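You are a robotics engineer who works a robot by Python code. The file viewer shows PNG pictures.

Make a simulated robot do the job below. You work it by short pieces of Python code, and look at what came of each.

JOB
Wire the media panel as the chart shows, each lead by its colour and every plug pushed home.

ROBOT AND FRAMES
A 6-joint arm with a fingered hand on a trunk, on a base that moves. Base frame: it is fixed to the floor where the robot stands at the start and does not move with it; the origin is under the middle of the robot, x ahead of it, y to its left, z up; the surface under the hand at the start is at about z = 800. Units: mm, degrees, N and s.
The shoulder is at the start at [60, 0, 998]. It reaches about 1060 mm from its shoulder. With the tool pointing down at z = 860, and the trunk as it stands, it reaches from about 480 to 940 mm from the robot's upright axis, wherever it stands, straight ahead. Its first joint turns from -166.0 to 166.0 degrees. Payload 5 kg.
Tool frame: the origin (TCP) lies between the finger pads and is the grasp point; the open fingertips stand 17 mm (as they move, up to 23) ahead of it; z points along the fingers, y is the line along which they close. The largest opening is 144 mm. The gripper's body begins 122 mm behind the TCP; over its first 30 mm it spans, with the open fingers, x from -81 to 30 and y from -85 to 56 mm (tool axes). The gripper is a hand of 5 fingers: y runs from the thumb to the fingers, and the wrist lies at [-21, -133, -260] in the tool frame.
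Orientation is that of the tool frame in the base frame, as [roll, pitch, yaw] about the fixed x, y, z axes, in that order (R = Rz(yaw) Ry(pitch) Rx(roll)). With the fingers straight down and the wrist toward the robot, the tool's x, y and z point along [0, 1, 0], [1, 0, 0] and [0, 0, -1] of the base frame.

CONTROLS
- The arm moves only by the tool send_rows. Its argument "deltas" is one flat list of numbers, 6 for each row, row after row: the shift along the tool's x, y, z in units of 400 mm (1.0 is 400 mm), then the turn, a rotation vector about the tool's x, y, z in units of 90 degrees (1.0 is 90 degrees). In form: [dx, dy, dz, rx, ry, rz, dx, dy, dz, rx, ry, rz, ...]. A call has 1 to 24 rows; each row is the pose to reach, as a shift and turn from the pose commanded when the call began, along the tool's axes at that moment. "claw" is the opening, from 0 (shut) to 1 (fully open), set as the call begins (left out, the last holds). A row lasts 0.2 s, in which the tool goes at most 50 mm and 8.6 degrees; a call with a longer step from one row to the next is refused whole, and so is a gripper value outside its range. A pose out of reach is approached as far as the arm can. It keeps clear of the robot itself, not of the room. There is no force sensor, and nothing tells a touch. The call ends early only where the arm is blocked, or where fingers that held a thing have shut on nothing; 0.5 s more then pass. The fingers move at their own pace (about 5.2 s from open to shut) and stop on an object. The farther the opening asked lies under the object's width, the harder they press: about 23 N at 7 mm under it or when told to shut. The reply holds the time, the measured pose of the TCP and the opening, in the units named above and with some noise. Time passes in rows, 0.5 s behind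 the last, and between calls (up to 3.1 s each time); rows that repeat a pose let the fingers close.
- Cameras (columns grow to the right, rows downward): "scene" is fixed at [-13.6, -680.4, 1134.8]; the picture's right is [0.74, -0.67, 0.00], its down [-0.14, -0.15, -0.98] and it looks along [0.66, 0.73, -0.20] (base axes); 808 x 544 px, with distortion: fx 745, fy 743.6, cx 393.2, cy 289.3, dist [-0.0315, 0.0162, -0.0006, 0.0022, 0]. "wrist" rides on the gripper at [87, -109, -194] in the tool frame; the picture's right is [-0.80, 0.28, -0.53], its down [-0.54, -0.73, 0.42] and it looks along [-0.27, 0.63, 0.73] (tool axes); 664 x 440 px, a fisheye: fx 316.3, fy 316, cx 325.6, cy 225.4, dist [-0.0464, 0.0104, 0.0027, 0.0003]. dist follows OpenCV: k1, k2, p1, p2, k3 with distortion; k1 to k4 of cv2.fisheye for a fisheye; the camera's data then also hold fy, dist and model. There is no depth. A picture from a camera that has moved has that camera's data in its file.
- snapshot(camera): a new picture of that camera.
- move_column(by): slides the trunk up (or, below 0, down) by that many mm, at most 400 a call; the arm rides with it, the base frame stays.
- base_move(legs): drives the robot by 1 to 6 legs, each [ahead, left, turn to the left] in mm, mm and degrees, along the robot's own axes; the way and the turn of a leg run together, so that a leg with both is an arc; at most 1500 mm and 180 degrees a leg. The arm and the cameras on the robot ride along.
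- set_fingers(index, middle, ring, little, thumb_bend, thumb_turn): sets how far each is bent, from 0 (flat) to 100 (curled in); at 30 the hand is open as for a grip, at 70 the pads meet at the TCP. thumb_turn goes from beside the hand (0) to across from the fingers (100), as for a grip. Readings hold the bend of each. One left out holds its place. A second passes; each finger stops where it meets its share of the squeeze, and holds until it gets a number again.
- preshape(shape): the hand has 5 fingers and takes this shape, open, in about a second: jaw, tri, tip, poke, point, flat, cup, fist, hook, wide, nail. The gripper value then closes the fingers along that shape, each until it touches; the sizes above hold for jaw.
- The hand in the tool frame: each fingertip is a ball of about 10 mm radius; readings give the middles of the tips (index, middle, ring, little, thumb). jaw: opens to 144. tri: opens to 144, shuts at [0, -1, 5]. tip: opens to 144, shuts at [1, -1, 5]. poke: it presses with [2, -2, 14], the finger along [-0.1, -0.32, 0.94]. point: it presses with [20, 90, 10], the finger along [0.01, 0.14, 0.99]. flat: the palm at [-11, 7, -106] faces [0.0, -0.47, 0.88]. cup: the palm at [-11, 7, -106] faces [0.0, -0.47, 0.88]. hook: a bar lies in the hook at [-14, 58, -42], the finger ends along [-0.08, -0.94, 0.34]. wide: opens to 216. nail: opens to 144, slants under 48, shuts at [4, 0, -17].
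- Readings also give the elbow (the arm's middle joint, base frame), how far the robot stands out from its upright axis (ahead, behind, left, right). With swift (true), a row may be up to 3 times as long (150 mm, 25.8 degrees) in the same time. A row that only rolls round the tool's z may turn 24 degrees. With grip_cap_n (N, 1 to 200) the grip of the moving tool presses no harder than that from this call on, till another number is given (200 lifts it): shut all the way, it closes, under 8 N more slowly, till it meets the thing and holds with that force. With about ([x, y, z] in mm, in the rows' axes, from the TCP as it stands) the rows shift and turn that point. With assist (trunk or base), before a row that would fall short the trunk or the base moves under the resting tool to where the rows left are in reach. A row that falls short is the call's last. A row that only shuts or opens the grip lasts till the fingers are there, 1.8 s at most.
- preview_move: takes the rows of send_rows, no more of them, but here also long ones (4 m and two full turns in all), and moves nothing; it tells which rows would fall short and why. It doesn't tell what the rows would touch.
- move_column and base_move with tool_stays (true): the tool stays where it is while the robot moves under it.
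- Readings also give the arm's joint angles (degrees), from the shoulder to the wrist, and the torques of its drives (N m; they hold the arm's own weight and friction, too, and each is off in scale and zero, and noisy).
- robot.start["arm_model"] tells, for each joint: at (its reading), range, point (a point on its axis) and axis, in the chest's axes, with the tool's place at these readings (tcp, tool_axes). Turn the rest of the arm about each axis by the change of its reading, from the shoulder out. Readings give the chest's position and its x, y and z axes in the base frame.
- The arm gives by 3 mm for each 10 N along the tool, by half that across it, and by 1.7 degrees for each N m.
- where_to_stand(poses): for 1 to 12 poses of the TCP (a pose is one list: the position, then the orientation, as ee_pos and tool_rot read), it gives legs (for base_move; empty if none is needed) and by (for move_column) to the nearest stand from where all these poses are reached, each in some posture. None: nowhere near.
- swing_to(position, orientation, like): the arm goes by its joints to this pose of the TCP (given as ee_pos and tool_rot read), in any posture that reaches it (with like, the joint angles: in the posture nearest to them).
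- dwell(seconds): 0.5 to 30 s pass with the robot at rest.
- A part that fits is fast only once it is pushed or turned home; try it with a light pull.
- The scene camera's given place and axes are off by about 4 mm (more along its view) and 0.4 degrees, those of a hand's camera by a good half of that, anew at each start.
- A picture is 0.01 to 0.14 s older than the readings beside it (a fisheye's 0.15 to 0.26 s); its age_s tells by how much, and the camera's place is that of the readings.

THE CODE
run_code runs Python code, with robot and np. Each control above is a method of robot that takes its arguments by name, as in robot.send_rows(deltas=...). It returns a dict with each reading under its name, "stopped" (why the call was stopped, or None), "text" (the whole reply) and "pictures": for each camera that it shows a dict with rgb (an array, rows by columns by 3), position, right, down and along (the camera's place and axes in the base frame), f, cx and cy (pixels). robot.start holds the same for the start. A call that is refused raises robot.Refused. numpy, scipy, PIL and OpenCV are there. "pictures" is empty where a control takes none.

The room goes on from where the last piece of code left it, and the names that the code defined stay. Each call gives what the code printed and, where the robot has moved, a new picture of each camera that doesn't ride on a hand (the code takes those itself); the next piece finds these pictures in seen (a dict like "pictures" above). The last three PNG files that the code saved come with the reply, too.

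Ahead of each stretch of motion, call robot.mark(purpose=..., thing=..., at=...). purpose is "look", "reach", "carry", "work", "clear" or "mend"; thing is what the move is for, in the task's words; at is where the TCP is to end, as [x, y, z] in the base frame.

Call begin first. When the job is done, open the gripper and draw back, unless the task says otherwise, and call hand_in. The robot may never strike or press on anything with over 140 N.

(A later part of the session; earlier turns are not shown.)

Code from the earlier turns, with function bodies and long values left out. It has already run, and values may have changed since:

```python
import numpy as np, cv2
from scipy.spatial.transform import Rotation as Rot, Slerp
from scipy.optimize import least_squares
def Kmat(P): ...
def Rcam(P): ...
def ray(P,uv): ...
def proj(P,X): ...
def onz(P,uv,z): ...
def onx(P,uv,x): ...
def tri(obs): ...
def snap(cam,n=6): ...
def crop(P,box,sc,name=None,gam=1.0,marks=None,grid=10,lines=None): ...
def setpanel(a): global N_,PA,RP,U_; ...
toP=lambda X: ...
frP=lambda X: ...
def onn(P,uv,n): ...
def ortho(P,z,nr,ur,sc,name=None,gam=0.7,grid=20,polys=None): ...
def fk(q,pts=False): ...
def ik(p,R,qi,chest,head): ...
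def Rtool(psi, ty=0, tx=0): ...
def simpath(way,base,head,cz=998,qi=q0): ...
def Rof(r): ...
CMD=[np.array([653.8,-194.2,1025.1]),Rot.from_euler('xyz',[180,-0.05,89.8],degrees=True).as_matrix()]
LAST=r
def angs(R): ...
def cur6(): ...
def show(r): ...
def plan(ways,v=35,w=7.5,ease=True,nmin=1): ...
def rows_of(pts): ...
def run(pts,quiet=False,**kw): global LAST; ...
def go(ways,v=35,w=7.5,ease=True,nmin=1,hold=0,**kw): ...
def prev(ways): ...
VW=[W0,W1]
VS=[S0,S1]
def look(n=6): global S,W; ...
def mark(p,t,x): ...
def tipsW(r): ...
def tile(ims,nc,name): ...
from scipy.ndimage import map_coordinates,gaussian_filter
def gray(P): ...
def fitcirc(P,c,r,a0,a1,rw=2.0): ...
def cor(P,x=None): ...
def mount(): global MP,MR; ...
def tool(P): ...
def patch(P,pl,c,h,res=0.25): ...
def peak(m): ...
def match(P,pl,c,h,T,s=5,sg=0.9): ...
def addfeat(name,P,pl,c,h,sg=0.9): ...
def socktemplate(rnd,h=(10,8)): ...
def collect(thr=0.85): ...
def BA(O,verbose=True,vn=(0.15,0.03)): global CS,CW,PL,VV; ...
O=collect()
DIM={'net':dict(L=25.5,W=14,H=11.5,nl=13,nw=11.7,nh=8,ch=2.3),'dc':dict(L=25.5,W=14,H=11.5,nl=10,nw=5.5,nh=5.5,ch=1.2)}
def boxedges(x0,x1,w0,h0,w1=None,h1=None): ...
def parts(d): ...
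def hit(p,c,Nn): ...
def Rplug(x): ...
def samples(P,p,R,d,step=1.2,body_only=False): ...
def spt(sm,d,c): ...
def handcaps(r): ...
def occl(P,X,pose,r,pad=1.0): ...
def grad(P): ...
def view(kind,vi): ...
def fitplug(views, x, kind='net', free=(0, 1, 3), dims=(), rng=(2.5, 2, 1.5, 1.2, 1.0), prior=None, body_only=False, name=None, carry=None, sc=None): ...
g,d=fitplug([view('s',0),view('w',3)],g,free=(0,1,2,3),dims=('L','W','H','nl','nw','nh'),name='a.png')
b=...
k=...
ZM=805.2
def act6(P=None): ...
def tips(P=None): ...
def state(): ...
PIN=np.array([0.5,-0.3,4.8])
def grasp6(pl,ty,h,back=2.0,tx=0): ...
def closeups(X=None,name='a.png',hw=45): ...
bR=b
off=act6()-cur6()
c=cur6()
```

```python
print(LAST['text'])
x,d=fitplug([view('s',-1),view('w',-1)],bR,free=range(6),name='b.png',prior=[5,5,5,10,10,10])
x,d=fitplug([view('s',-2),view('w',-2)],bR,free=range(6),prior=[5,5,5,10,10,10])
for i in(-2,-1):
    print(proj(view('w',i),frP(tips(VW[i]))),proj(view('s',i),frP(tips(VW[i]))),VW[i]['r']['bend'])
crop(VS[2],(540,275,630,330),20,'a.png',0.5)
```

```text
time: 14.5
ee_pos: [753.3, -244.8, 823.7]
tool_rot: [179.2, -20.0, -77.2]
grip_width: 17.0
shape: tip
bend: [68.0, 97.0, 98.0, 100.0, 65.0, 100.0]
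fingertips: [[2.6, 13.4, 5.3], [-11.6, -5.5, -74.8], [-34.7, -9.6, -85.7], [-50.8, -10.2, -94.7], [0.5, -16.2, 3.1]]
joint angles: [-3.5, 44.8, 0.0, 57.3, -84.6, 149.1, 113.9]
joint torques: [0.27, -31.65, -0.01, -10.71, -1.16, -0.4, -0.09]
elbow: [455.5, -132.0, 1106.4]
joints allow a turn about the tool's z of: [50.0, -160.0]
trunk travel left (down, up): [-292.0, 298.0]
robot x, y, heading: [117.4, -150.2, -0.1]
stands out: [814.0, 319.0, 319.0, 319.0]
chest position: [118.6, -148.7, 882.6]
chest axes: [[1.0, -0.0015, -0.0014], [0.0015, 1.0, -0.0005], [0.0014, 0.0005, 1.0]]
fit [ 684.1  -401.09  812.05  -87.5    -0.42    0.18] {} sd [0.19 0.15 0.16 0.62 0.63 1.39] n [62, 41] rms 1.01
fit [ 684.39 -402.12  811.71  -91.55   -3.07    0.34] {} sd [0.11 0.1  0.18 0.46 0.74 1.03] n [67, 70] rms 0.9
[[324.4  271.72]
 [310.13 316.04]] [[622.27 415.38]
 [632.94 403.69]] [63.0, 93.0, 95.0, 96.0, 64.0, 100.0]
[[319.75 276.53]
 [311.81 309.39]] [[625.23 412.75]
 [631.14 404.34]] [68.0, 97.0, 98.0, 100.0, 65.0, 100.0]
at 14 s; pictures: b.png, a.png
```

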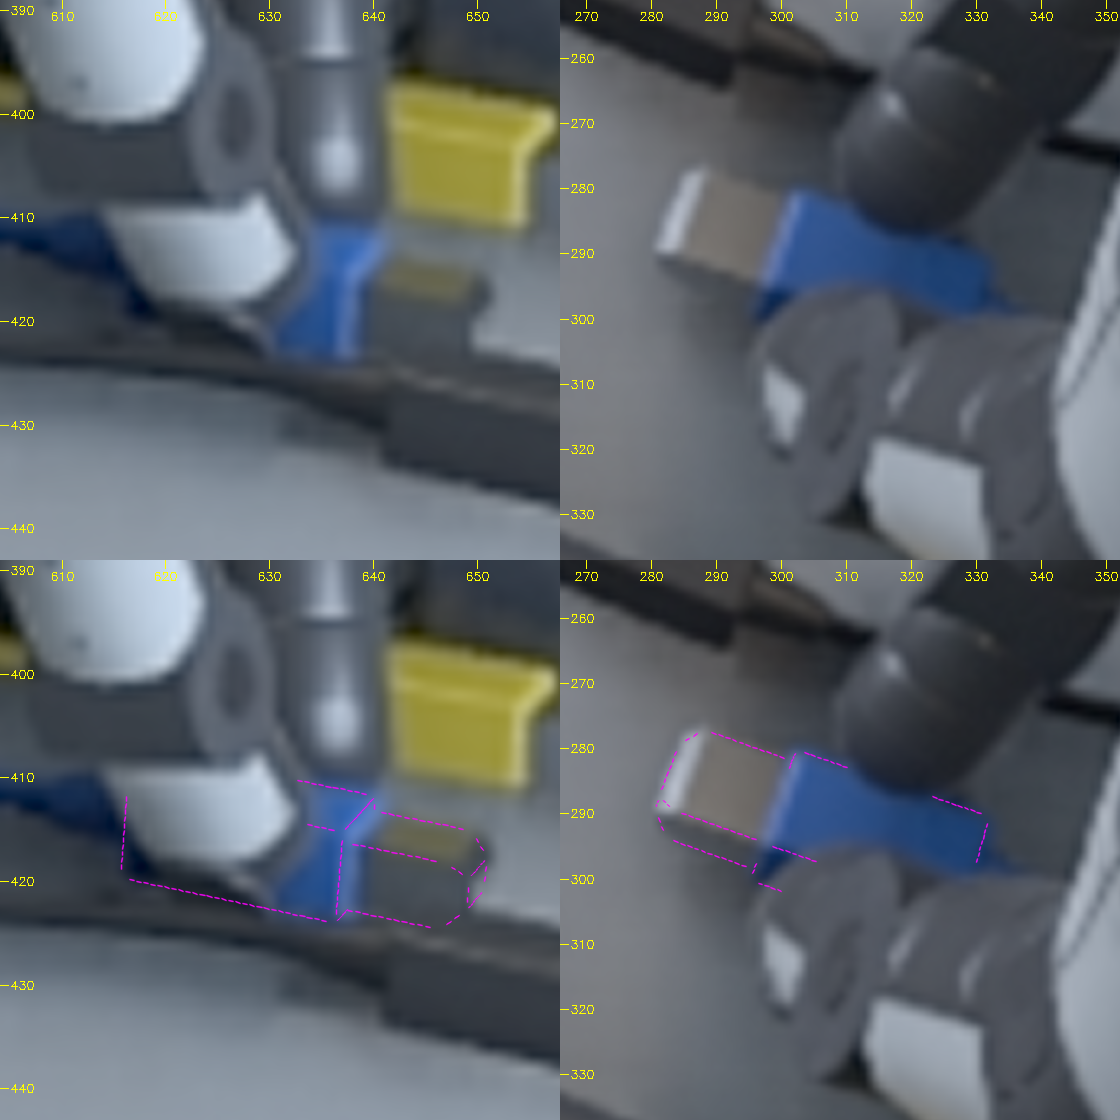

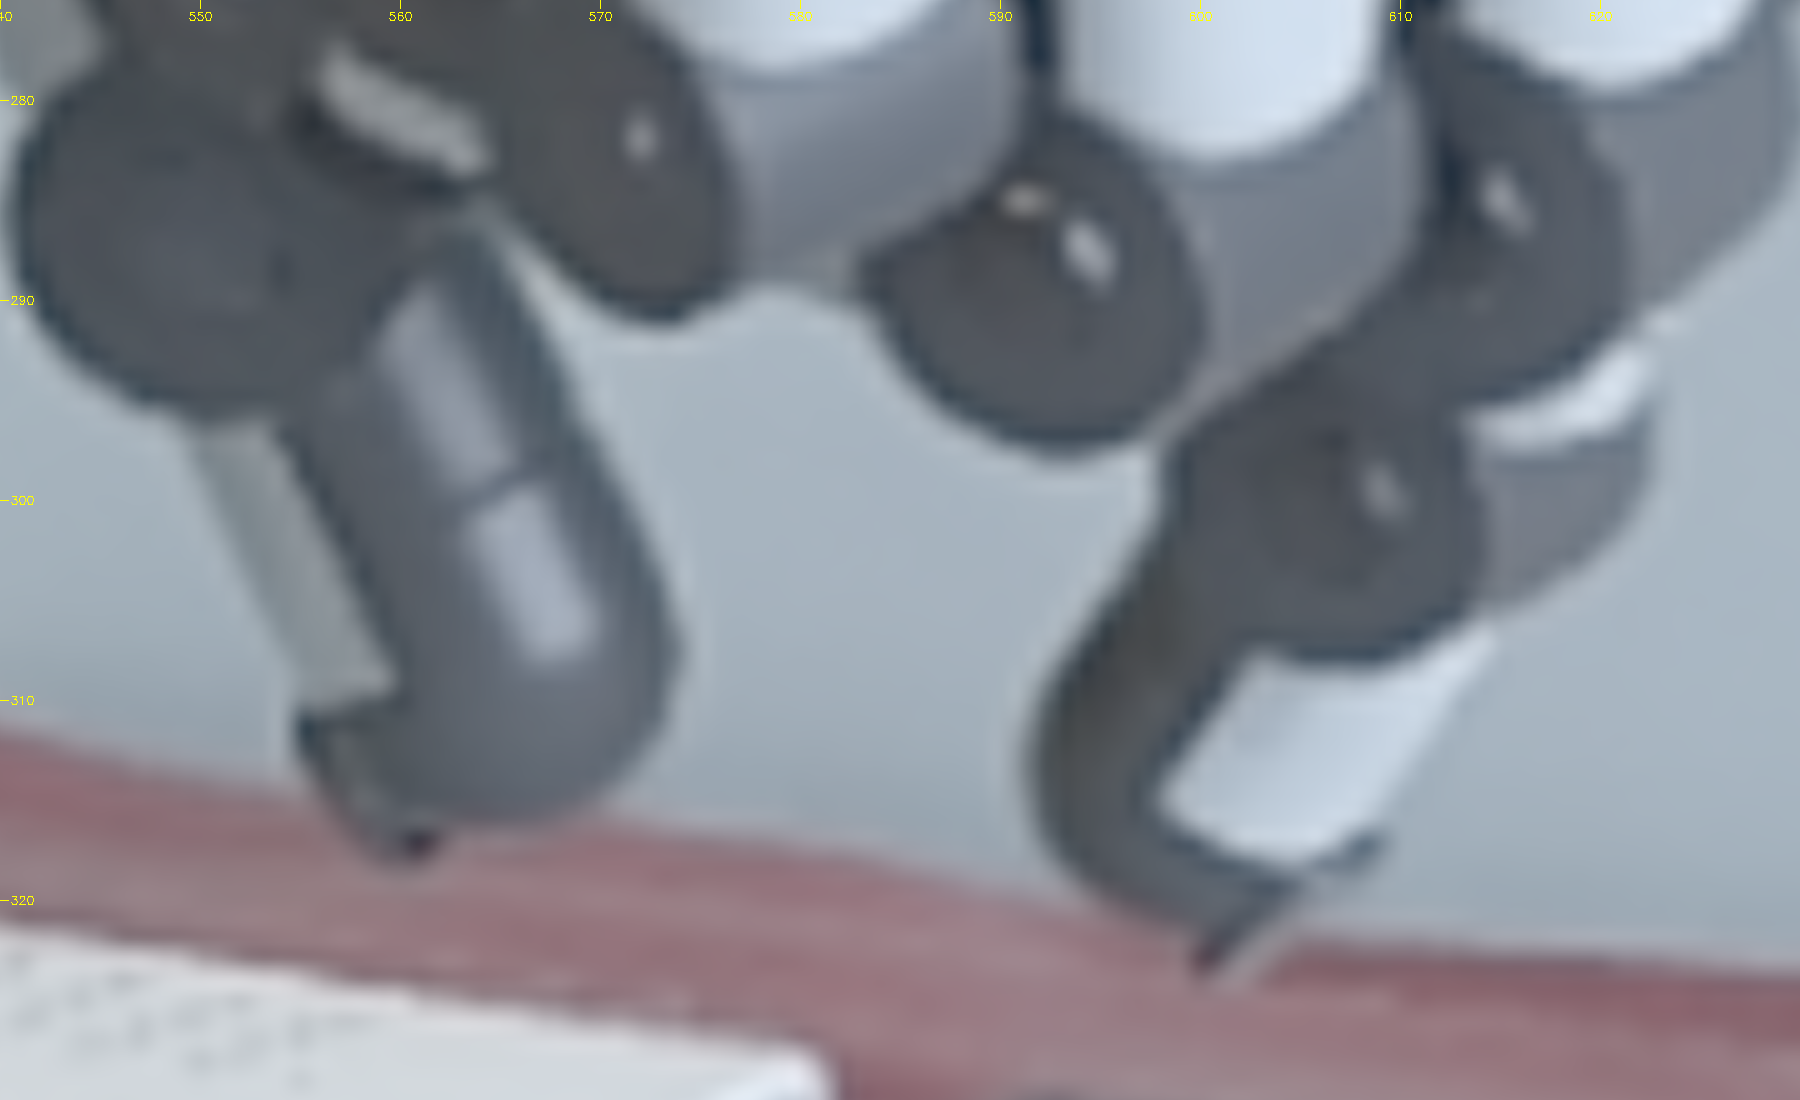

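```python
c=cur6()
mark('mend','blue lead, right plug',c)
run([c+[0.7,0,0,0,0,0]]*2,claw=0.14);look();state();closeups();print(LAST['bend'])
```

```text
stopped None t 15.1 meas [ 684.03 -399.55  823.7 ] [-89.76  20.    -0.75] cmd [ 685.63 -399.45  822.43  -89.87   19.95   -0.91] w 18.2
  idx [2.1, 16.2, 5.0] thumb [0.6, -17.6, 2.9] q [-3.5, 44.8, 0.0, 57.3, -84.6, 149.1, 114.0] tau [0.61, -31.82, -0.12, -10.12, -1.03, -0.49, -0.03] cz 882.5
act [ 684.22 -397.7   824.    -89.68   20.01   -0.9 ] act-cmd [-1.42  1.75  1.57  0.2   0.06  0.01] tips [ 667.98 -401.48  820.28  701.78 -399.16  821.2 ]
[66.0, 97.0, 99.0, 100.0, 65.0, 100.0]
at 15 s; pictures: scene, a.png
```

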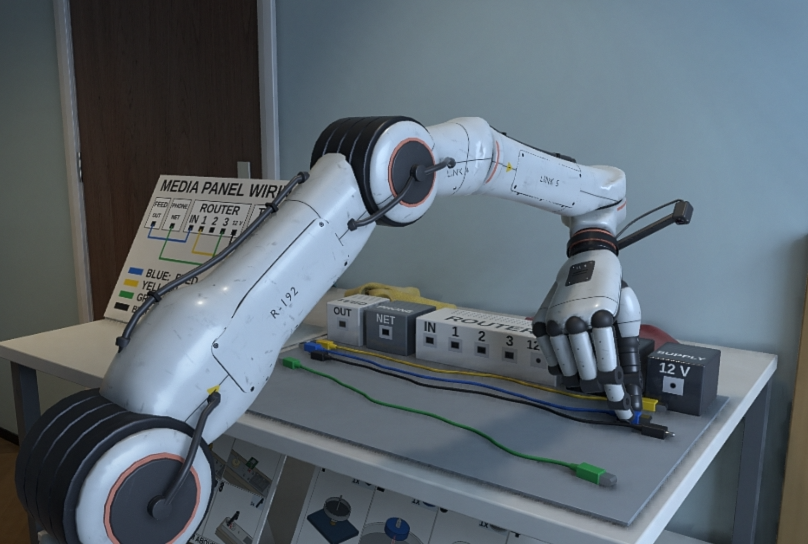

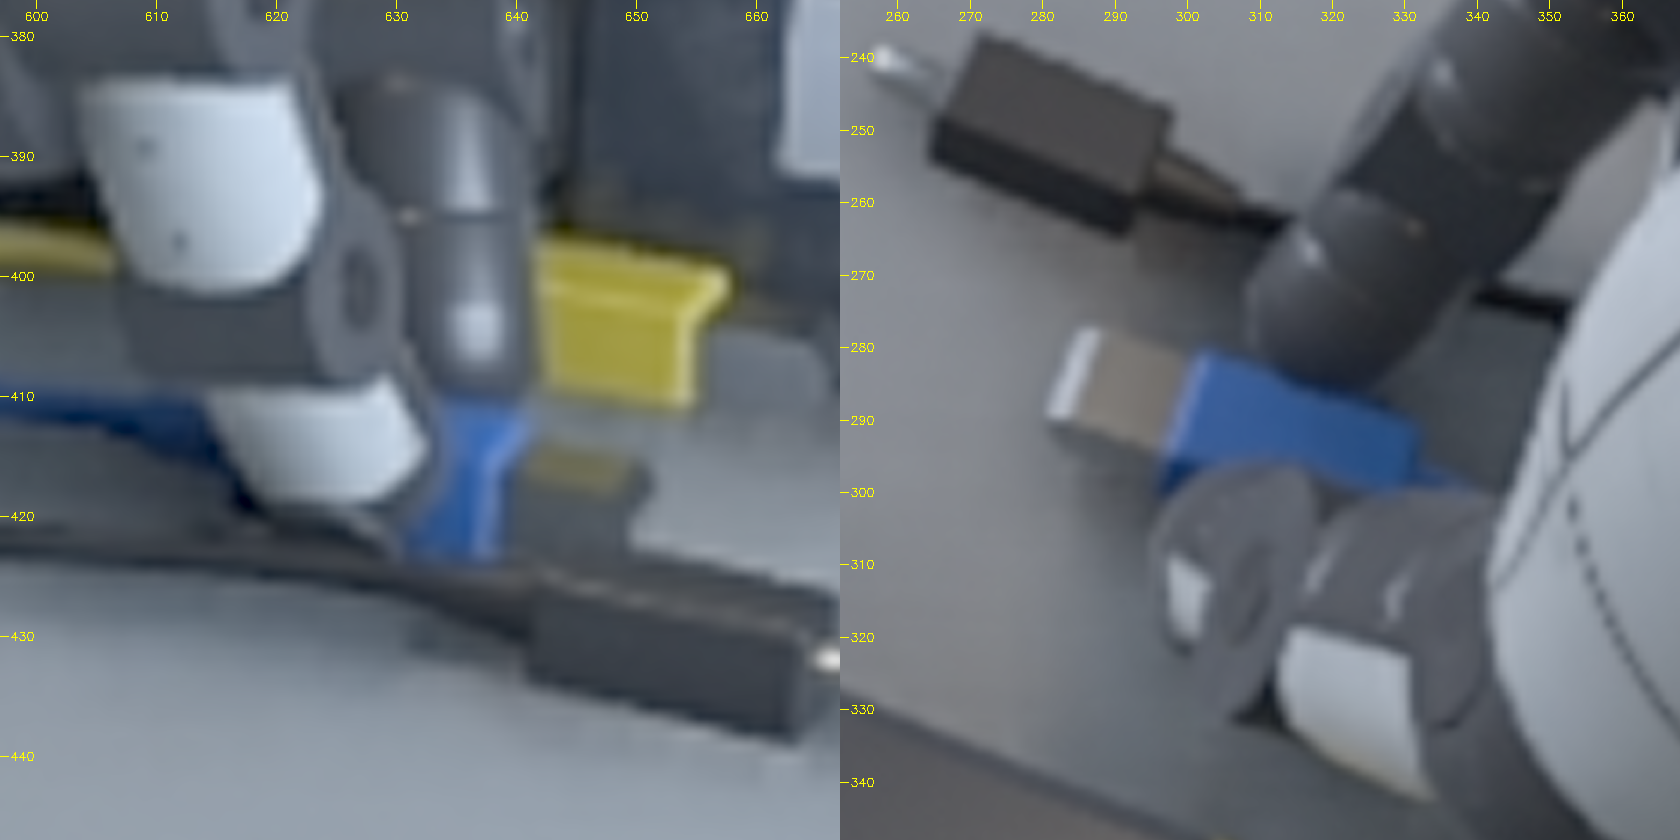

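```python
c=cur6()+[-0.7,0,1.5,0,0,0]
mark('reach','blue lead, right plug',c)
run([c]*5,claw=0.0,grip_cap_n=20);look();state();closeups(name='b.png');print(LAST['bend'])
mark('carry','blue lead, right plug',c+[0,0,20,0,0,0])
go([c+[-2,0,18,0,0,0]],v=8);look();state();closeups();print(LAST['bend'])
```

```text
stopped None t 16.4 meas [ 686.27 -399.12  823.9 ] [-89.8   20.    -0.85] cmd [ 684.93 -399.45  823.93  -89.87   19.95   -0.91] w 14.5
  idx [2.0, 13.1, 4.8] thumb [0.5, -15.0, 2.8] q [-3.5, 44.8, 0.0, 57.1, -84.9, 149.5, 113.6] tau [-0.01, -32.14, -0.18, -11.04, -1.09, -0.35, 0.01] cz 882.5
act [ 685.29 -398.2   823.48  -89.7    20.05   -0.9 ] act-cmd [ 0.35  1.25 -0.46  0.17  0.1   0.02] tips [ 672.15 -401.79  819.86  700.25 -399.55  820.78]
[69.0, 100.0, 100.0, 100.0, 66.0, 100.0]
stopped stopped in row 4: the held thing left the tool; the commanded pose is now the measured one t 17.9 meas [ 682.14 -399.75  841.8 ] [-89.6   19.9   -0.85] cmd [ 682.93 -399.45  841.93  -89.87   19.95   -0.91] w 0.0
  idx [2.2, 9.8, 5.5] thumb [0.5, -10.2, 4.0] q [-3.4, 43.9, 0.0, 56.2, -88.7, 153.5, 109.2] tau [0.28, -32.44, -0.01, -11.34, -1.38, -0.49, 0.04] cz 882.5
time: 17.9
ee_pos: [751.6, -245.4, 841.8]
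tool_rot: [179.1, -19.9, -77.0]
grip_width: 0.0
shape: tip
bend: [68.0, 93.0, 95.0, 96.0, 70.0, 100.0]
fingertips: [[2.2, 9.8, 5.5], [-13.3, -6.5, -66.6], [-35.9, -9.5, -79.1], [-51.9, -11.0, -87.9], [0.5, -10.2, 4.0]]
joint angles: [-3.4, 43.9, 0.0, 56.2, -88.7, 153.5, 109.2]
joint torques: [0.28, -32.44, -0.01, -11.34, -1.38, -0.49, 0.04]
elbow: [447.2, -134.2, 1112.1]
joints allow a turn about the tool's z of: [50.0, -160.0]
trunk travel left (down, up): [-292.0, 298.0]
robot x, y, heading: [117.4, -150.2, -0.1]
stands out: [811.0, 319.0, 319.0, 319.0]
chest position: [118.7, -148.8, 882.5]
chest axes: [[1.0, -0.0015, -0.0016], [0.0015, 1.0, -0.0004], [0.0016, 0.0004, 1.0]]
stopped in row 4: the held thing left the tool; the commanded pose is now the measured one
Traceback (most recent call last):
  File "code22", line 6, in <module>
    go([c+[-2,0,18,0,0,0]],v=8);look();state();closeups();print(LAST['bend'])
    ~~^^^^^^^^^^^^^^^^^^^^^^^^^
  File "code11", line 45, in go
    return run(pts,**kw)
  File "code11", line 40, in run
    if r['stopped']: print(r['text']);raise RuntimeError('stopped')
                                      ^^^^^^^^^^^^^^^^^^^^^^^^^^^^^
RuntimeError: stopped
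at 18 s; pictures: scene, b.png
```

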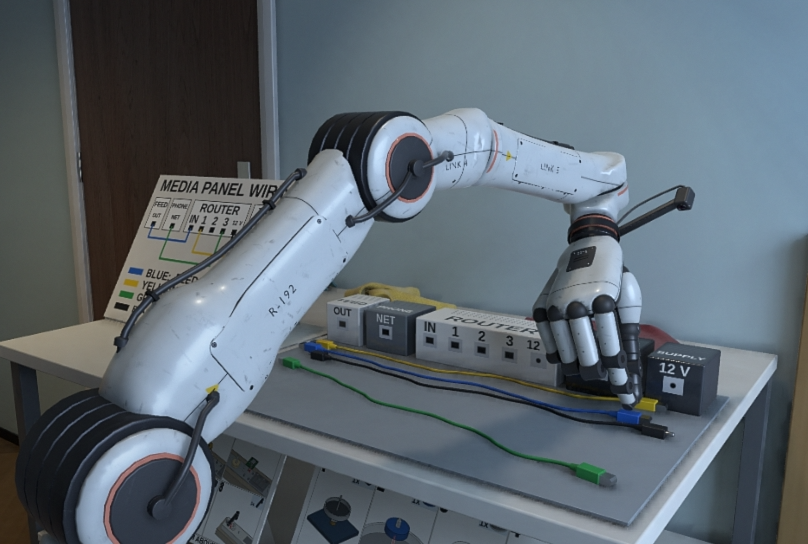

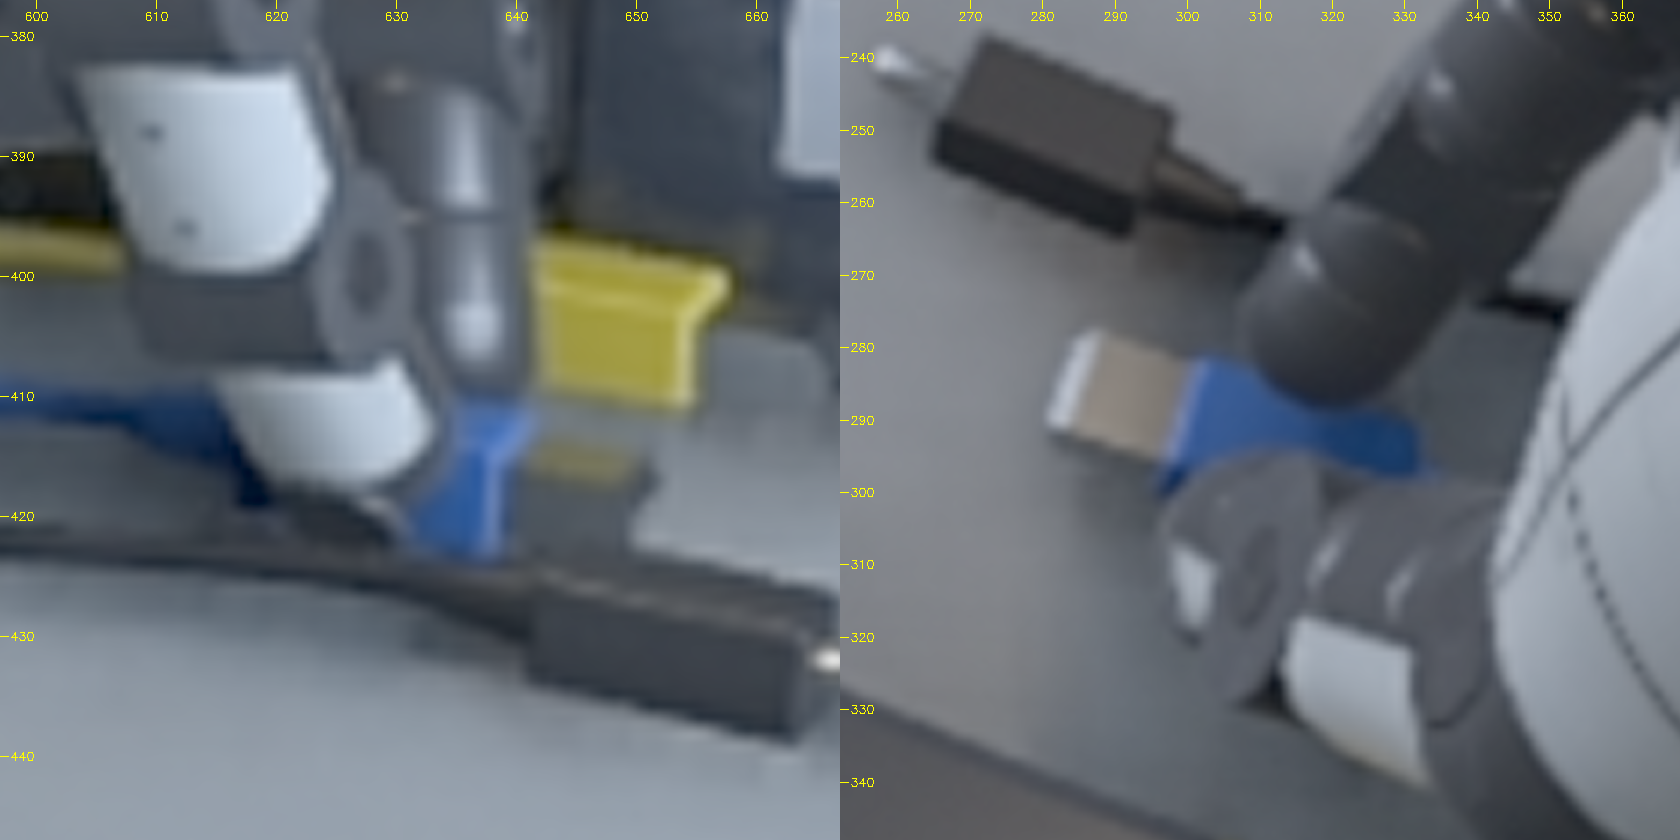

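```python
look();CMD[0],CMD[1]=tool(VW[-1]);state()
x,d=fitplug([view('s',-1),view('w',-1)],bR,free=(0,1,2,3),name='b.png')
mark('mend','blue lead, right plug',(670,-400,895))
go([(668,-400,895,-80,20,3)]);
LAST=robot.preshape(shape='nail');show(LAST)
c=cur6()
run([c],claw=0.165);look();state();closeups(hw=60);print(LAST['text'])
```

```text
act [ 682.89 -398.69  841.87  -89.83   19.98   -0.88] act-cmd [0. 0. 0. 0. 0. 0.] tips [ 673.04 -402.67  837.61  693.04 -400.5   838.13]
fit [ 683.27 -402.21  811.7   -87.59    0.      0.  ] {} sd [0.22 0.13 0.1  0.86] n [103, 36] rms 1.03
stopped None t 19.0 meas [ 666.69 -400.69  895.5 ] [-79.73  19.93   2.91] cmd [ 668. -400.  895.  -80.   20.    3.] w 0.0
  idx [2.0, 9.4, 5.3] thumb [0.1, -9.2, 2.8] q [-4.3, 31.6, 0.0, 67.2, -81.0, 139.5, 112.6] tau [-0.26, -29.43, 0.04, -12.12, -1.56, -0.62, 0.03] cz 882.5
stopped None t 19.9 meas [ 666.48 -400.74  895.1 ] [-79.63  20.03   2.91] cmd [ 668. -400.  895.  -80.   20.    3.] w 132.8
  idx [0.8, 79.0, 4.6] thumb [0.5, -78.1, 3.9] q [-4.3, 31.7, 0.0, 67.2, -81.1, 139.7, 112.6] tau [-0.02, -29.65, -0.07, -11.74, -1.6, -0.57, 0.0] cz 882.5
stopped None t 22.7 meas [ 666.48 -400.74  895.1 ] [-79.64  19.83   2.92] cmd [ 668. -400.  895.  -80.   20.    3.] w 24.1
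  idx [4.1, 21.7, -16.2] thumb [3.0, -24.1, -17.9] q [-4.3, 31.7, 0.0, 67.2, -81.1, 139.7, 112.6] tau [0.6, -29.68, -0.12, -11.97, -1.59, -0.58, 0.0] cz 882.5
act [ 667.77 -400.36  894.99  -79.74   20.06    2.83] act-cmd [-0.23 -0.36 -0.01  0.26  0.06 -0.17] tips [ 645.33 -402.69  910.52  690.   -392.96  914.  ]
time: 22.7
ee_pos: [736.5, -249.7, 895.1]
tool_rot: [-176.9, -19.8, -68.4]
grip_width: 24.1
shape: nail
bend: [72.0, 93.0, 95.0, 96.0, 48.0, 100.0]
fingertips: [[4.1, 21.7, -16.2], [-12.6, -4.7, -66.4], [-34.8, -10.1, -79.3], [-52.5, -11.8, -88.2], [3.0, -24.1, -17.9]]
joint angles: [-4.3, 31.7, 0.0, 67.2, -81.1, 139.7, 112.6]
joint torques: [0.6, -29.68, -0.12, -11.97, -1.59, -0.58, 0.0]
elbow: [394.7, -132.8, 1163.3]
joints allow a turn about the tool's z of: [60.0, -150.0]
trunk travel left (down, up): [-292.0, 298.0]
robot x, y, heading: [117.4, -150.2, -0.1]
stands out: [759.0, 319.0, 319.0, 319.0]
chest position: [118.6, -148.8, 882.5]
chest axes: [[1.0, -0.0015, -0.0013], [0.0015, 1.0, -0.0004], [0.0013, 0.0004, 1.0]]
at 23 s; pictures: scene, b.png, a.png
```

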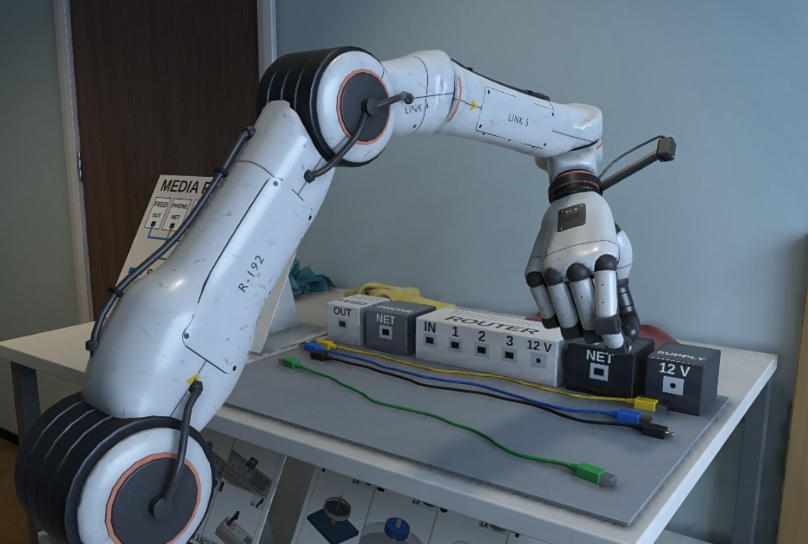

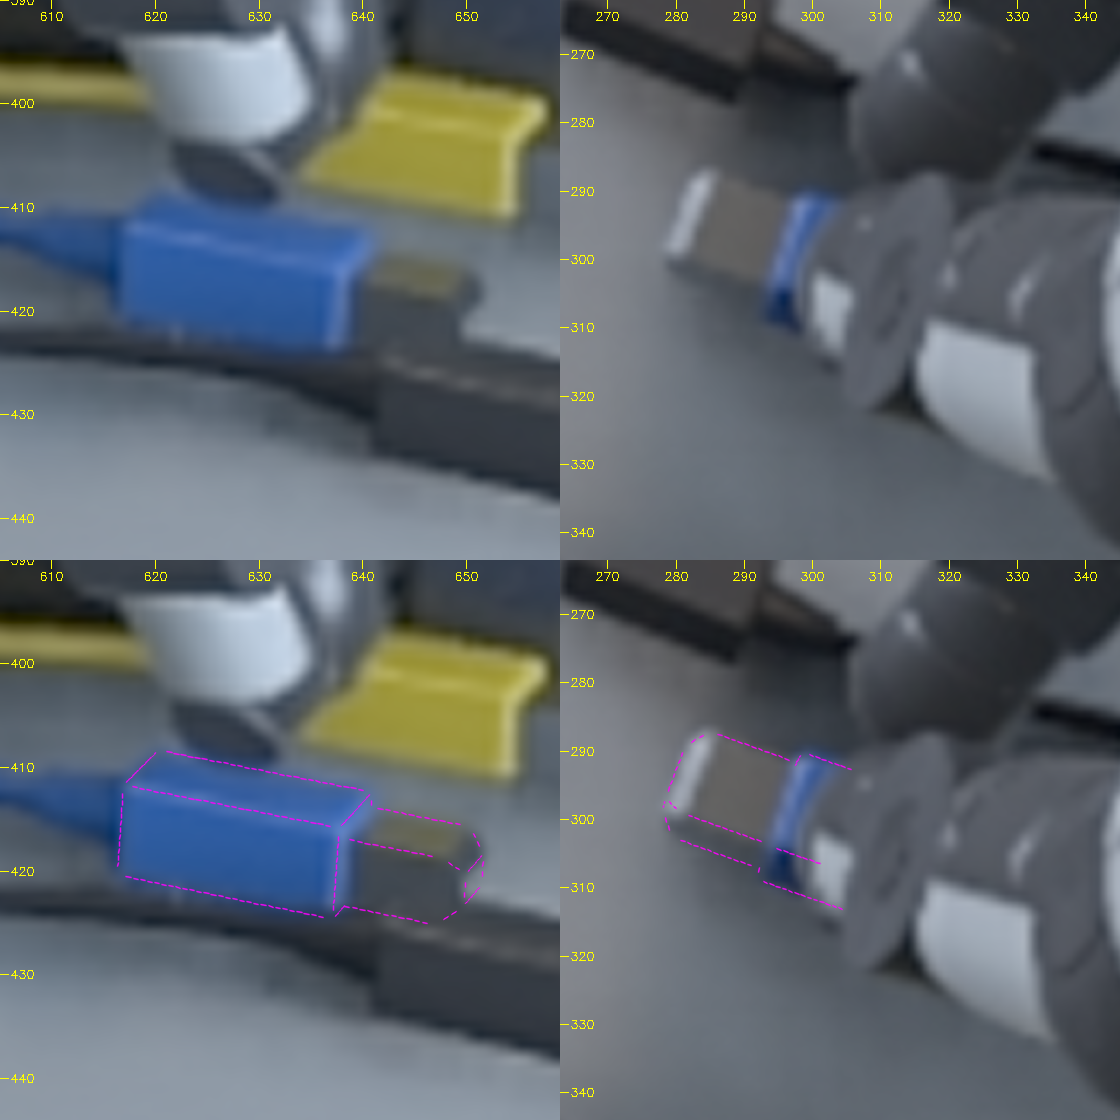

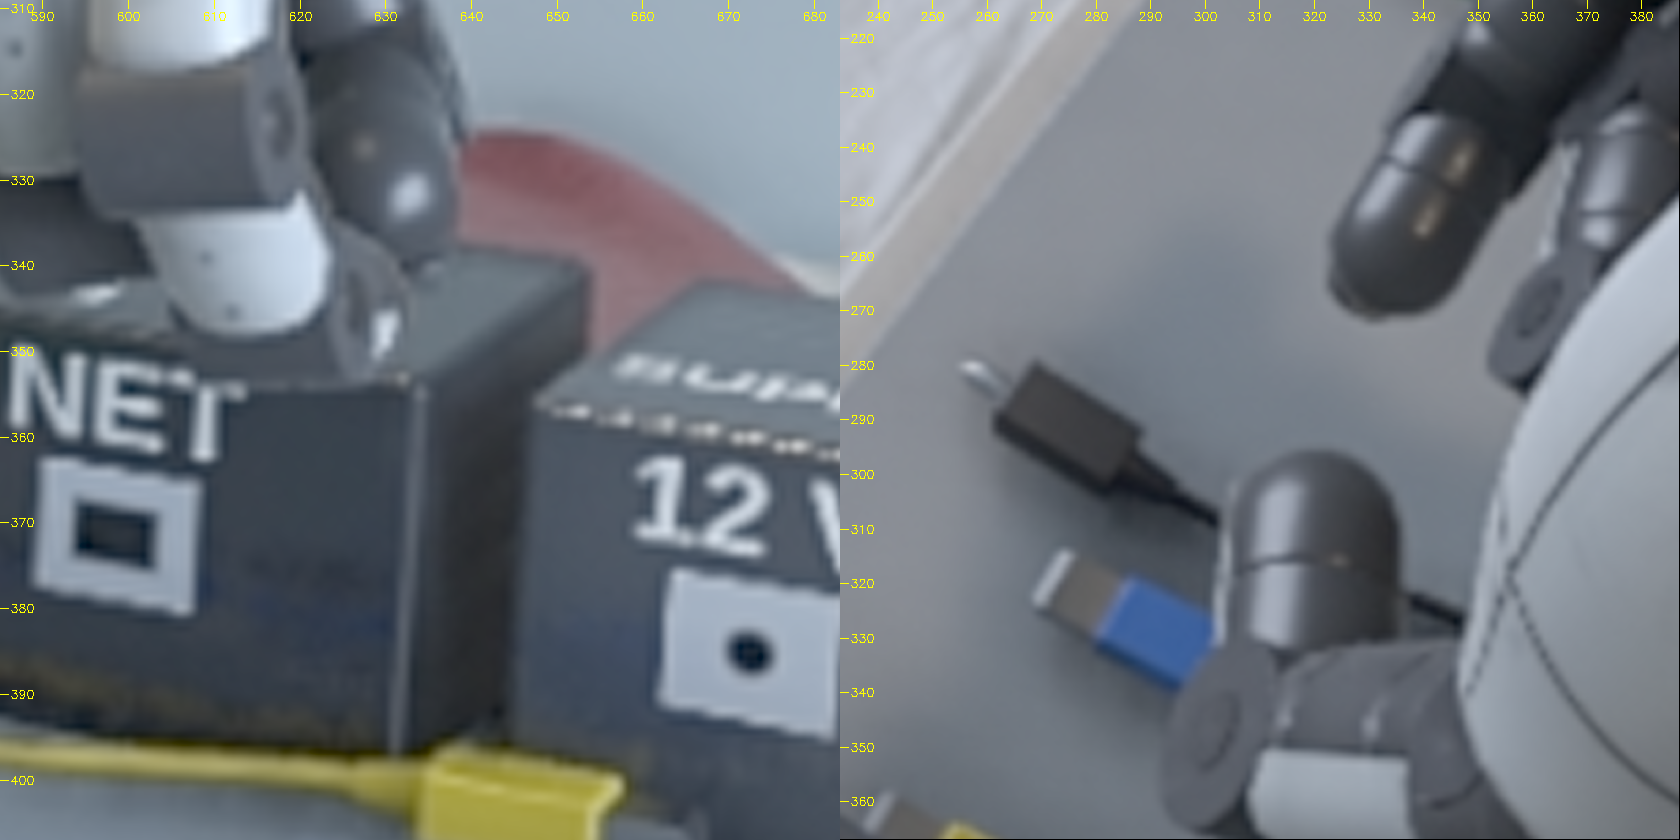

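```python
def ontoolx(P,uv,x):
    p,R=P['pose'];c=R.T@(P['position']-p);d=R.T@ray(P,uv);return c+d*(x-c[0])/d[0]
Pw=view('w',-1);Ps=view('s',-1)
for x in(13,15,17): print('thumb IP',ontoolx(Pw,(301.5,348),x))
crop(VW[-1],(270,180,470,420),5,'a.png',0.5)
crop(VS[-1],(520,210,660,370),8,'b.png',0.5)
print('tip shape: thumb IP',ontoolx(view('w',3),(307,319.5),12),'open',ontoolx(view('w',1),(286.5,374),12))
for nm,uv,x in[('IP',(549.7,288),-12),('tip',(565.2,308),0),('nail',(560.7,318.2),-3),('DIP',(606.5,299.8),-7),('itip',(599.5,313),1),('inail',(600,323.7),-2),('MCP',(535,247),-10)]: print(nm,ontoolx(view('s',2),uv,x))
for nm,uv,x in[('IP',(515,223),-12),('tip',(500.5,252.3),0),('MCP',(526,177),-12),('CMC',(527,112),0)]: print(nm,ontoolx(view('s',1),uv,x))
```

```text
thumb IP [ 13.   -57.74 -30.17]
thumb IP [ 15.   -59.14 -34.56]
thumb IP [ 17.   -60.54 -38.96]
tip shape: thumb IP [ 12.   -35.76 -21.2 ] open [ 12.   -74.27 -20.46]
IP [-12.   -32.94 -23.98]
tip [  0.   -20.93   5.04]
nail [ -3.   -25.9   17.55]
DIP [ -7.    31.24 -15.65]
itip [ 1.   19.54  5.94]
inail [-2.   20.83 17.81]
MCP [-10.   -48.47 -71.86]
IP [-12.   -75.84 -27.39]
tip [  0.   -82.73   3.27]
MCP [-12.   -60.8  -73.01]
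CMC [   0.    -47.67 -137.84]
at 23 s; pictures: a.png, b.png
```

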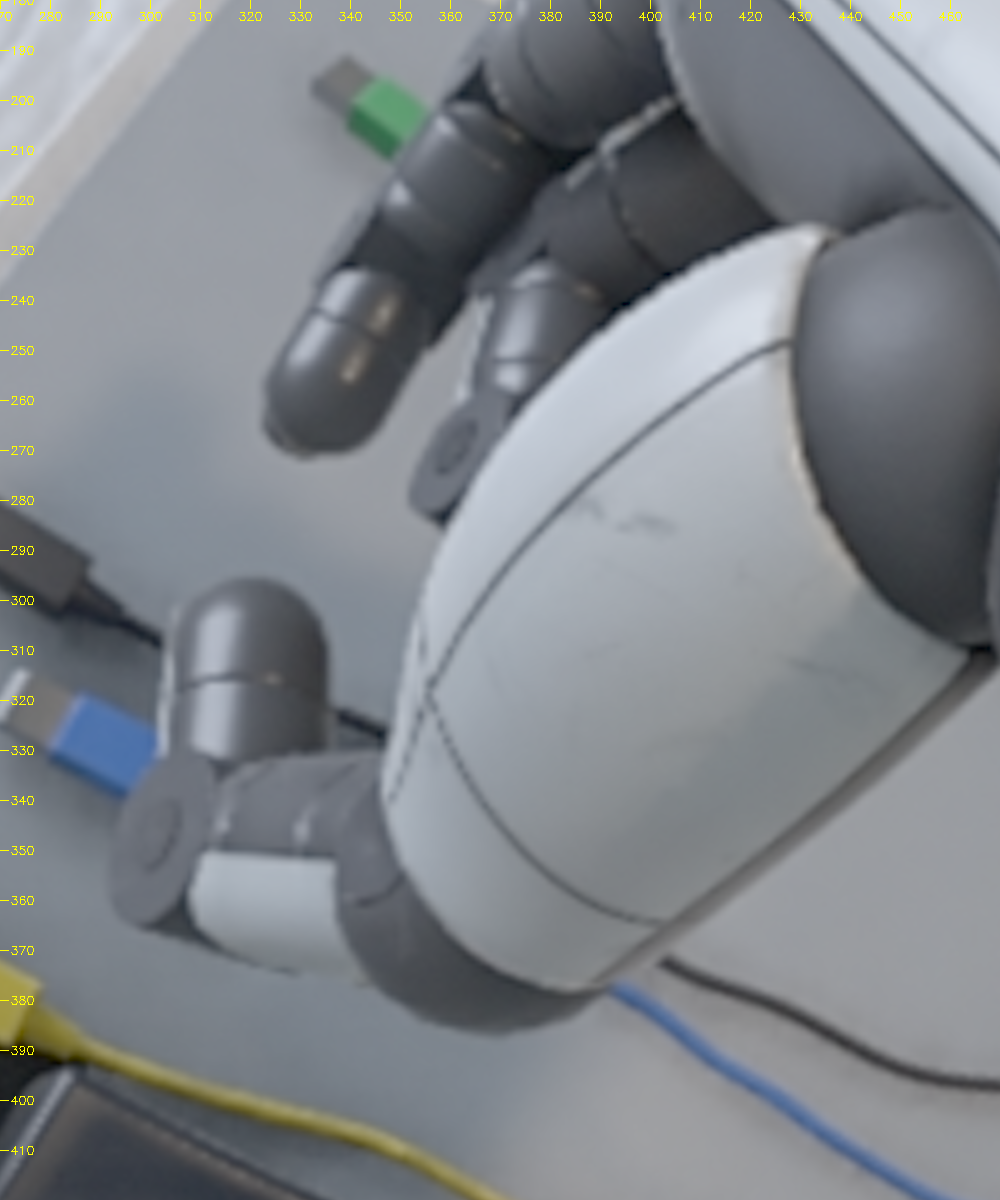

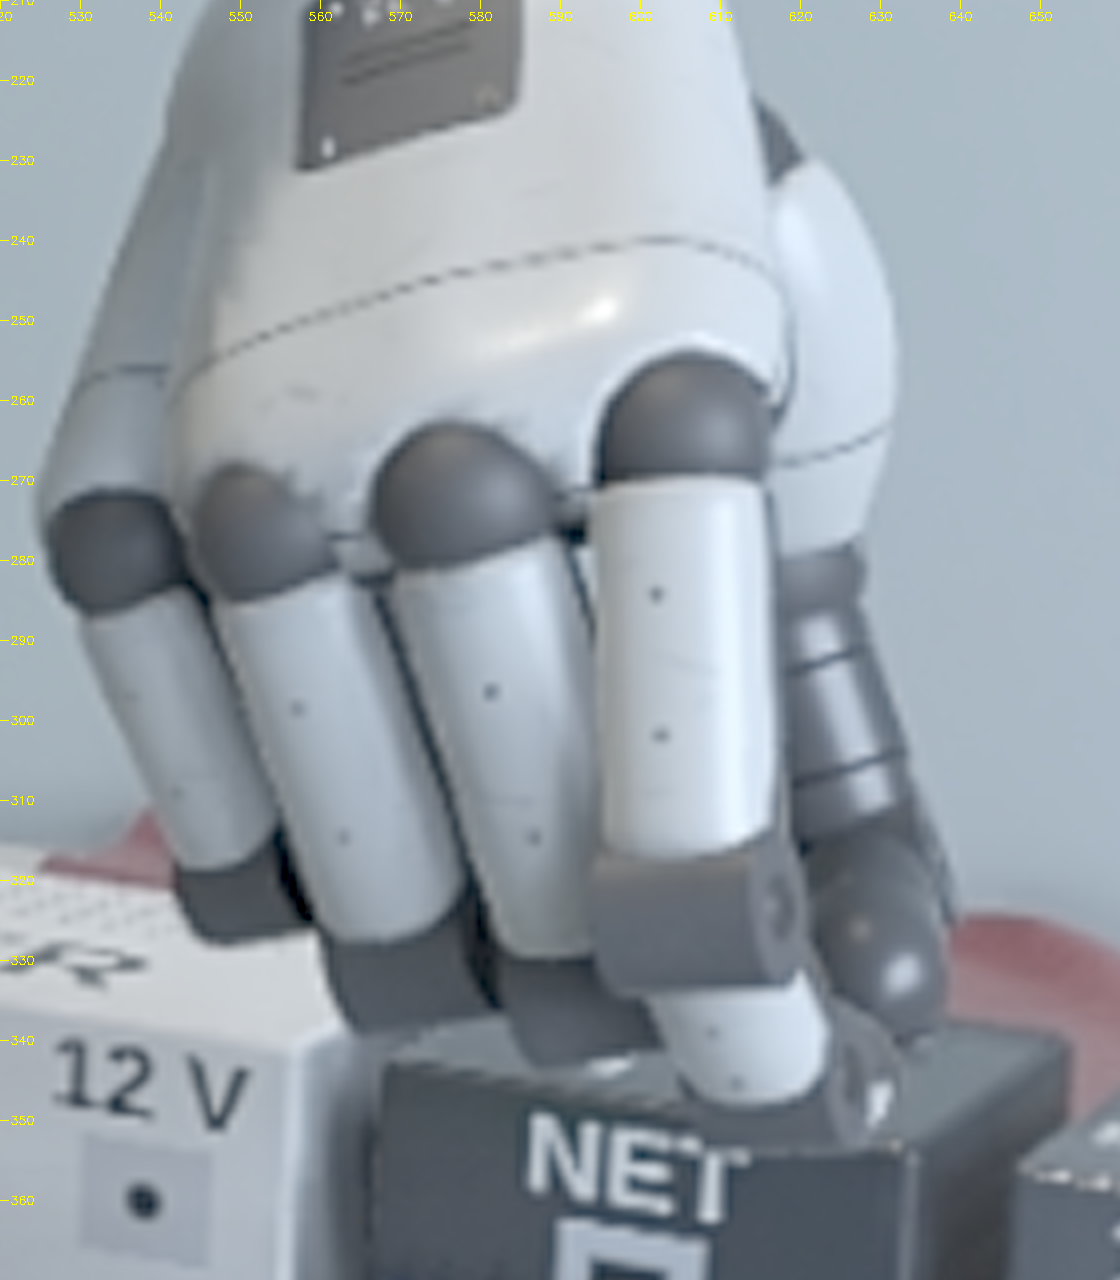

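```python
ZM=806.0;ZP=811.6;PIN=np.array([3.55,-1.2,-17.05])
def handcaps(r):
    t=np.array(r['fingertips']);i=t[0];h=t[4];k=np.clip((i[1]-20)/56,0,1)
    if i[2]<-8:
        dip=i+[2,20,-4.5];pip=np.array([12,55+.4*(i[1]-21),-45]);ip=h+[-1,-29.5,-11.5];mp=np.array([-2,-62+.4*(h[1]+24),-73])
    else:
        dip=i+(1-k)*np.array([3,11,-19])+k*np.array([2,-3,-20]);pip=(1-k)*np.array([10,42,-38])+k*np.array([9,66,-42])
        ip=h+(1-k)*np.array([0,-13,-27])+k*np.array([0,7,-28]);mp=(1-k)*np.array([0,-49,-71])+k*np.array([0,-61,-73])
    return [(i,dip,10),(dip,pip,12),(pip,np.array([17,48,-95]),13),(h,ip,11),(ip,ip,15.5),(ip,mp,13),(mp,np.array([0,-50,-130]),17),
      (np.array([-14,44,-46]),np.array([-14,12,-46]),14),(np.array([-39,42,-52]),np.array([-37,9,-53]),14),(np.array([-63,34,-68]),np.array([-57,5,-64]),13),
      (np.array([-14,44,-46]),np.array([-12,48,-100]),13),(np.array([-39,42,-52]),np.array([-39,45,-105]),13),(np.array([-63,34,-68]),np.array([-66,36,-115]),12),(t[1],t[3],13),(np.array([-25,-10,-130]),np.array([-25,-60,-170]),50)]
O=collect();BA(O)
kR,d=fitplug([view('s',-1),view('w',-1),view('w',4)],k,'dc',free=(0,1,2,3))
gp=grasp6(kR,15,17,back=-1.5);print(gp)
mark('reach','black lead, right plug',grasp6(kR,15,11,back=-1.5))
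go([gp+[0,0,30,0,0,0],gp+[0,-0.5,1,0,0,0]],v=25);look();state();closeups(kR[:3]+[0,0,8],hw=60)
```

```text
cost 80.11708135092613 {0: (19, 0.05), 1: (20, 0.07), 2: (5, 0.04), 3: (2, 0.16), 4: (2, 0.13), 5: (2, 0.11), 6: (2, 0.08), 7: (2, 0.07), 8: (2, 0.09), 9: (2, 0.09), -1: (18, 0.05)}
CW [-0.33 -0.01 -1.88  0.1  -0.18  0.14] CS [ 1.18 -2.6  -2.98 -0.04  0.27  0.16] planes [871.94 839.76 746.03] -0.19750031670571735
tips [ 0.47  0.32  0.25 -0.55 -0.77  1.49  0.06  0.16  1.27 -0.18 -0.46 -0.24  1.1  -0.52  1.17 -0.54]
V rms [0.35 0.38 0.15 0.04 0.03 0.01]
{'FEED': [745.1, 90.8, 839.8], 'PHONE': [745.4, 3.9, 839.8], 'IN': [745.7, -77.9, 839.8], '1': [745.9, -121.8, 839.8], '2': [746.0, -165.9, 839.8], '3': [746.2, -209.9, 839.8], '12V': [746.3, -253.9, 839.8], 'TV': [746.6, -339.1, 839.8], 'SUP': [746.9, -433.3, 839.8]}
fit [ 659.16 -439.78  811.45  -90.84    0.      0.  ] {} sd [0.07 0.09 0.06 0.38] n [95, 35, 88] rms 1.07
[ 657.92 -442.24  805.61  -90.84   15.      0.  ]
stopped None t 24.4 meas [ 658.21 -443.36  806.5 ] [-90.74  15.1    0.19] cmd [ 657.92 -442.74  806.61  -90.84   15.     -0.  ] w 24.6
  idx [4.1, 21.7, -16.2] thumb [2.2, -22.8, -17.7] q [2.6, 41.8, 0.0, 63.0, -74.4, 138.6, 117.3] tau [0.16, -32.63, 0.24, -11.07, -1.19, -0.12, 0.01] cz 882.5
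act [ 657.46 -443.49  807.19  -90.84   15.13    0.19] act-cmd [-0.46 -0.75  0.58  0.    0.13  0.19] tips [ 635.71 -442.9   823.83  680.24 -441.32  824.92]
at 24 s; pictures: scene, a.png
```

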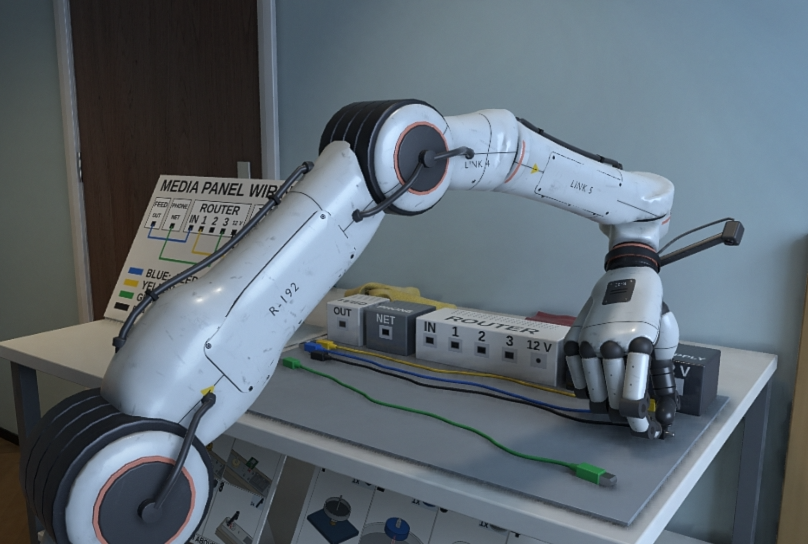

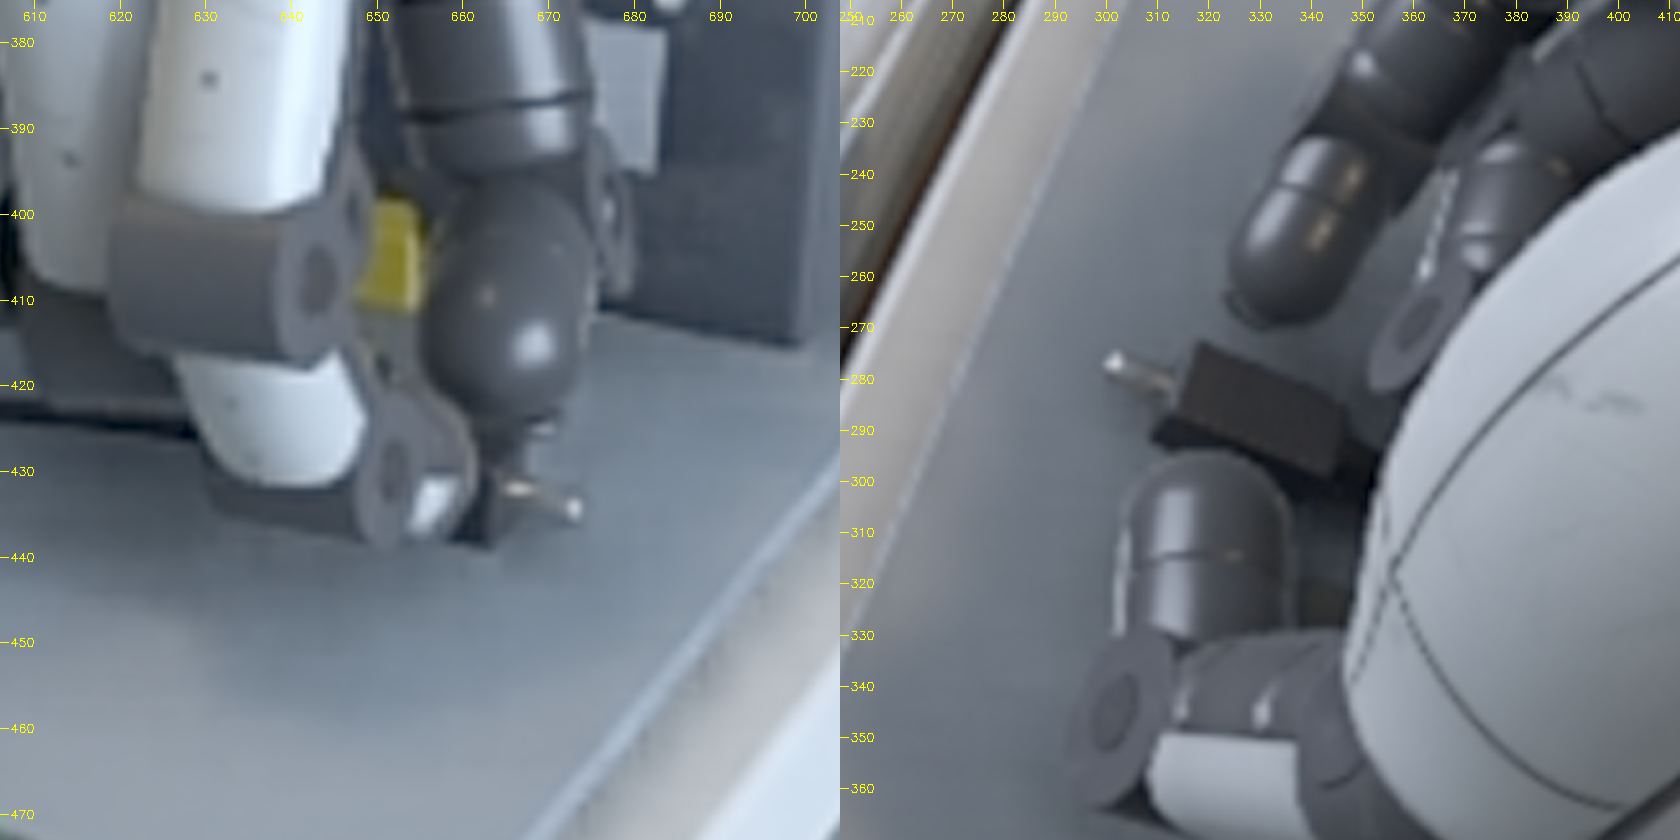

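```python
c=cur6()+[1.3,1.5,-8.2,0,0,0]
go([c],v=6);look();state()
run([c]*4,claw=0,grip_cap_n=5);look();state();closeups(kR[:3]+[0,0,8],hw=50);print(LAST['bend'])
```

```text
stopped None t 25.2 meas [ 658.82 -442.47  798.5 ] [-90.81  15.2    0.29] cmd [ 659.22 -441.24  798.41  -90.84   15.     -0.  ] w 24.6
  idx [4.1, 21.7, -16.2] thumb [3.2, -23.1, -18.8] q [2.5, 42.0, 0.0, 63.7, -73.2, 137.1, 118.8] tau [-0.27, -30.57, 0.02, -10.23, -0.77, 0.14, -0.05] cz 882.6
act [ 657.98 -442.16  800.11  -90.83   15.14    0.28] act-cmd [-1.24 -0.92  1.7   0.02  0.14  0.28] tips [ 636.21 -441.57  816.72  681.01 -440.67  819.21]
stopped None t 27.1 meas [ 659.61 -442.13  798.5 ] [-90.81  15.1    0.29] cmd [ 659.22 -441.24  798.41  -90.84   15.     -0.  ] w 11.2
  idx [5.0, 13.3, -16.3] thumb [2.6, -17.3, -18.6] q [2.5, 42.1, 0.0, 63.6, -73.1, 137.0, 118.8] tau [0.39, -31.47, 0.08, -10.7, -1.03, 0.03, 0.04] cz 882.5
act [ 659.5  -442.    799.99  -90.79   15.06    0.37] act-cmd [ 0.28 -0.76  1.58  0.05  0.06  0.37] tips [ 646.09 -442.41  816.94  676.71 -439.92  818.74]
[74.0, 99.0, 100.0, 100.0, 51.0, 100.0]
at 27 s; pictures: scene, a.png
```

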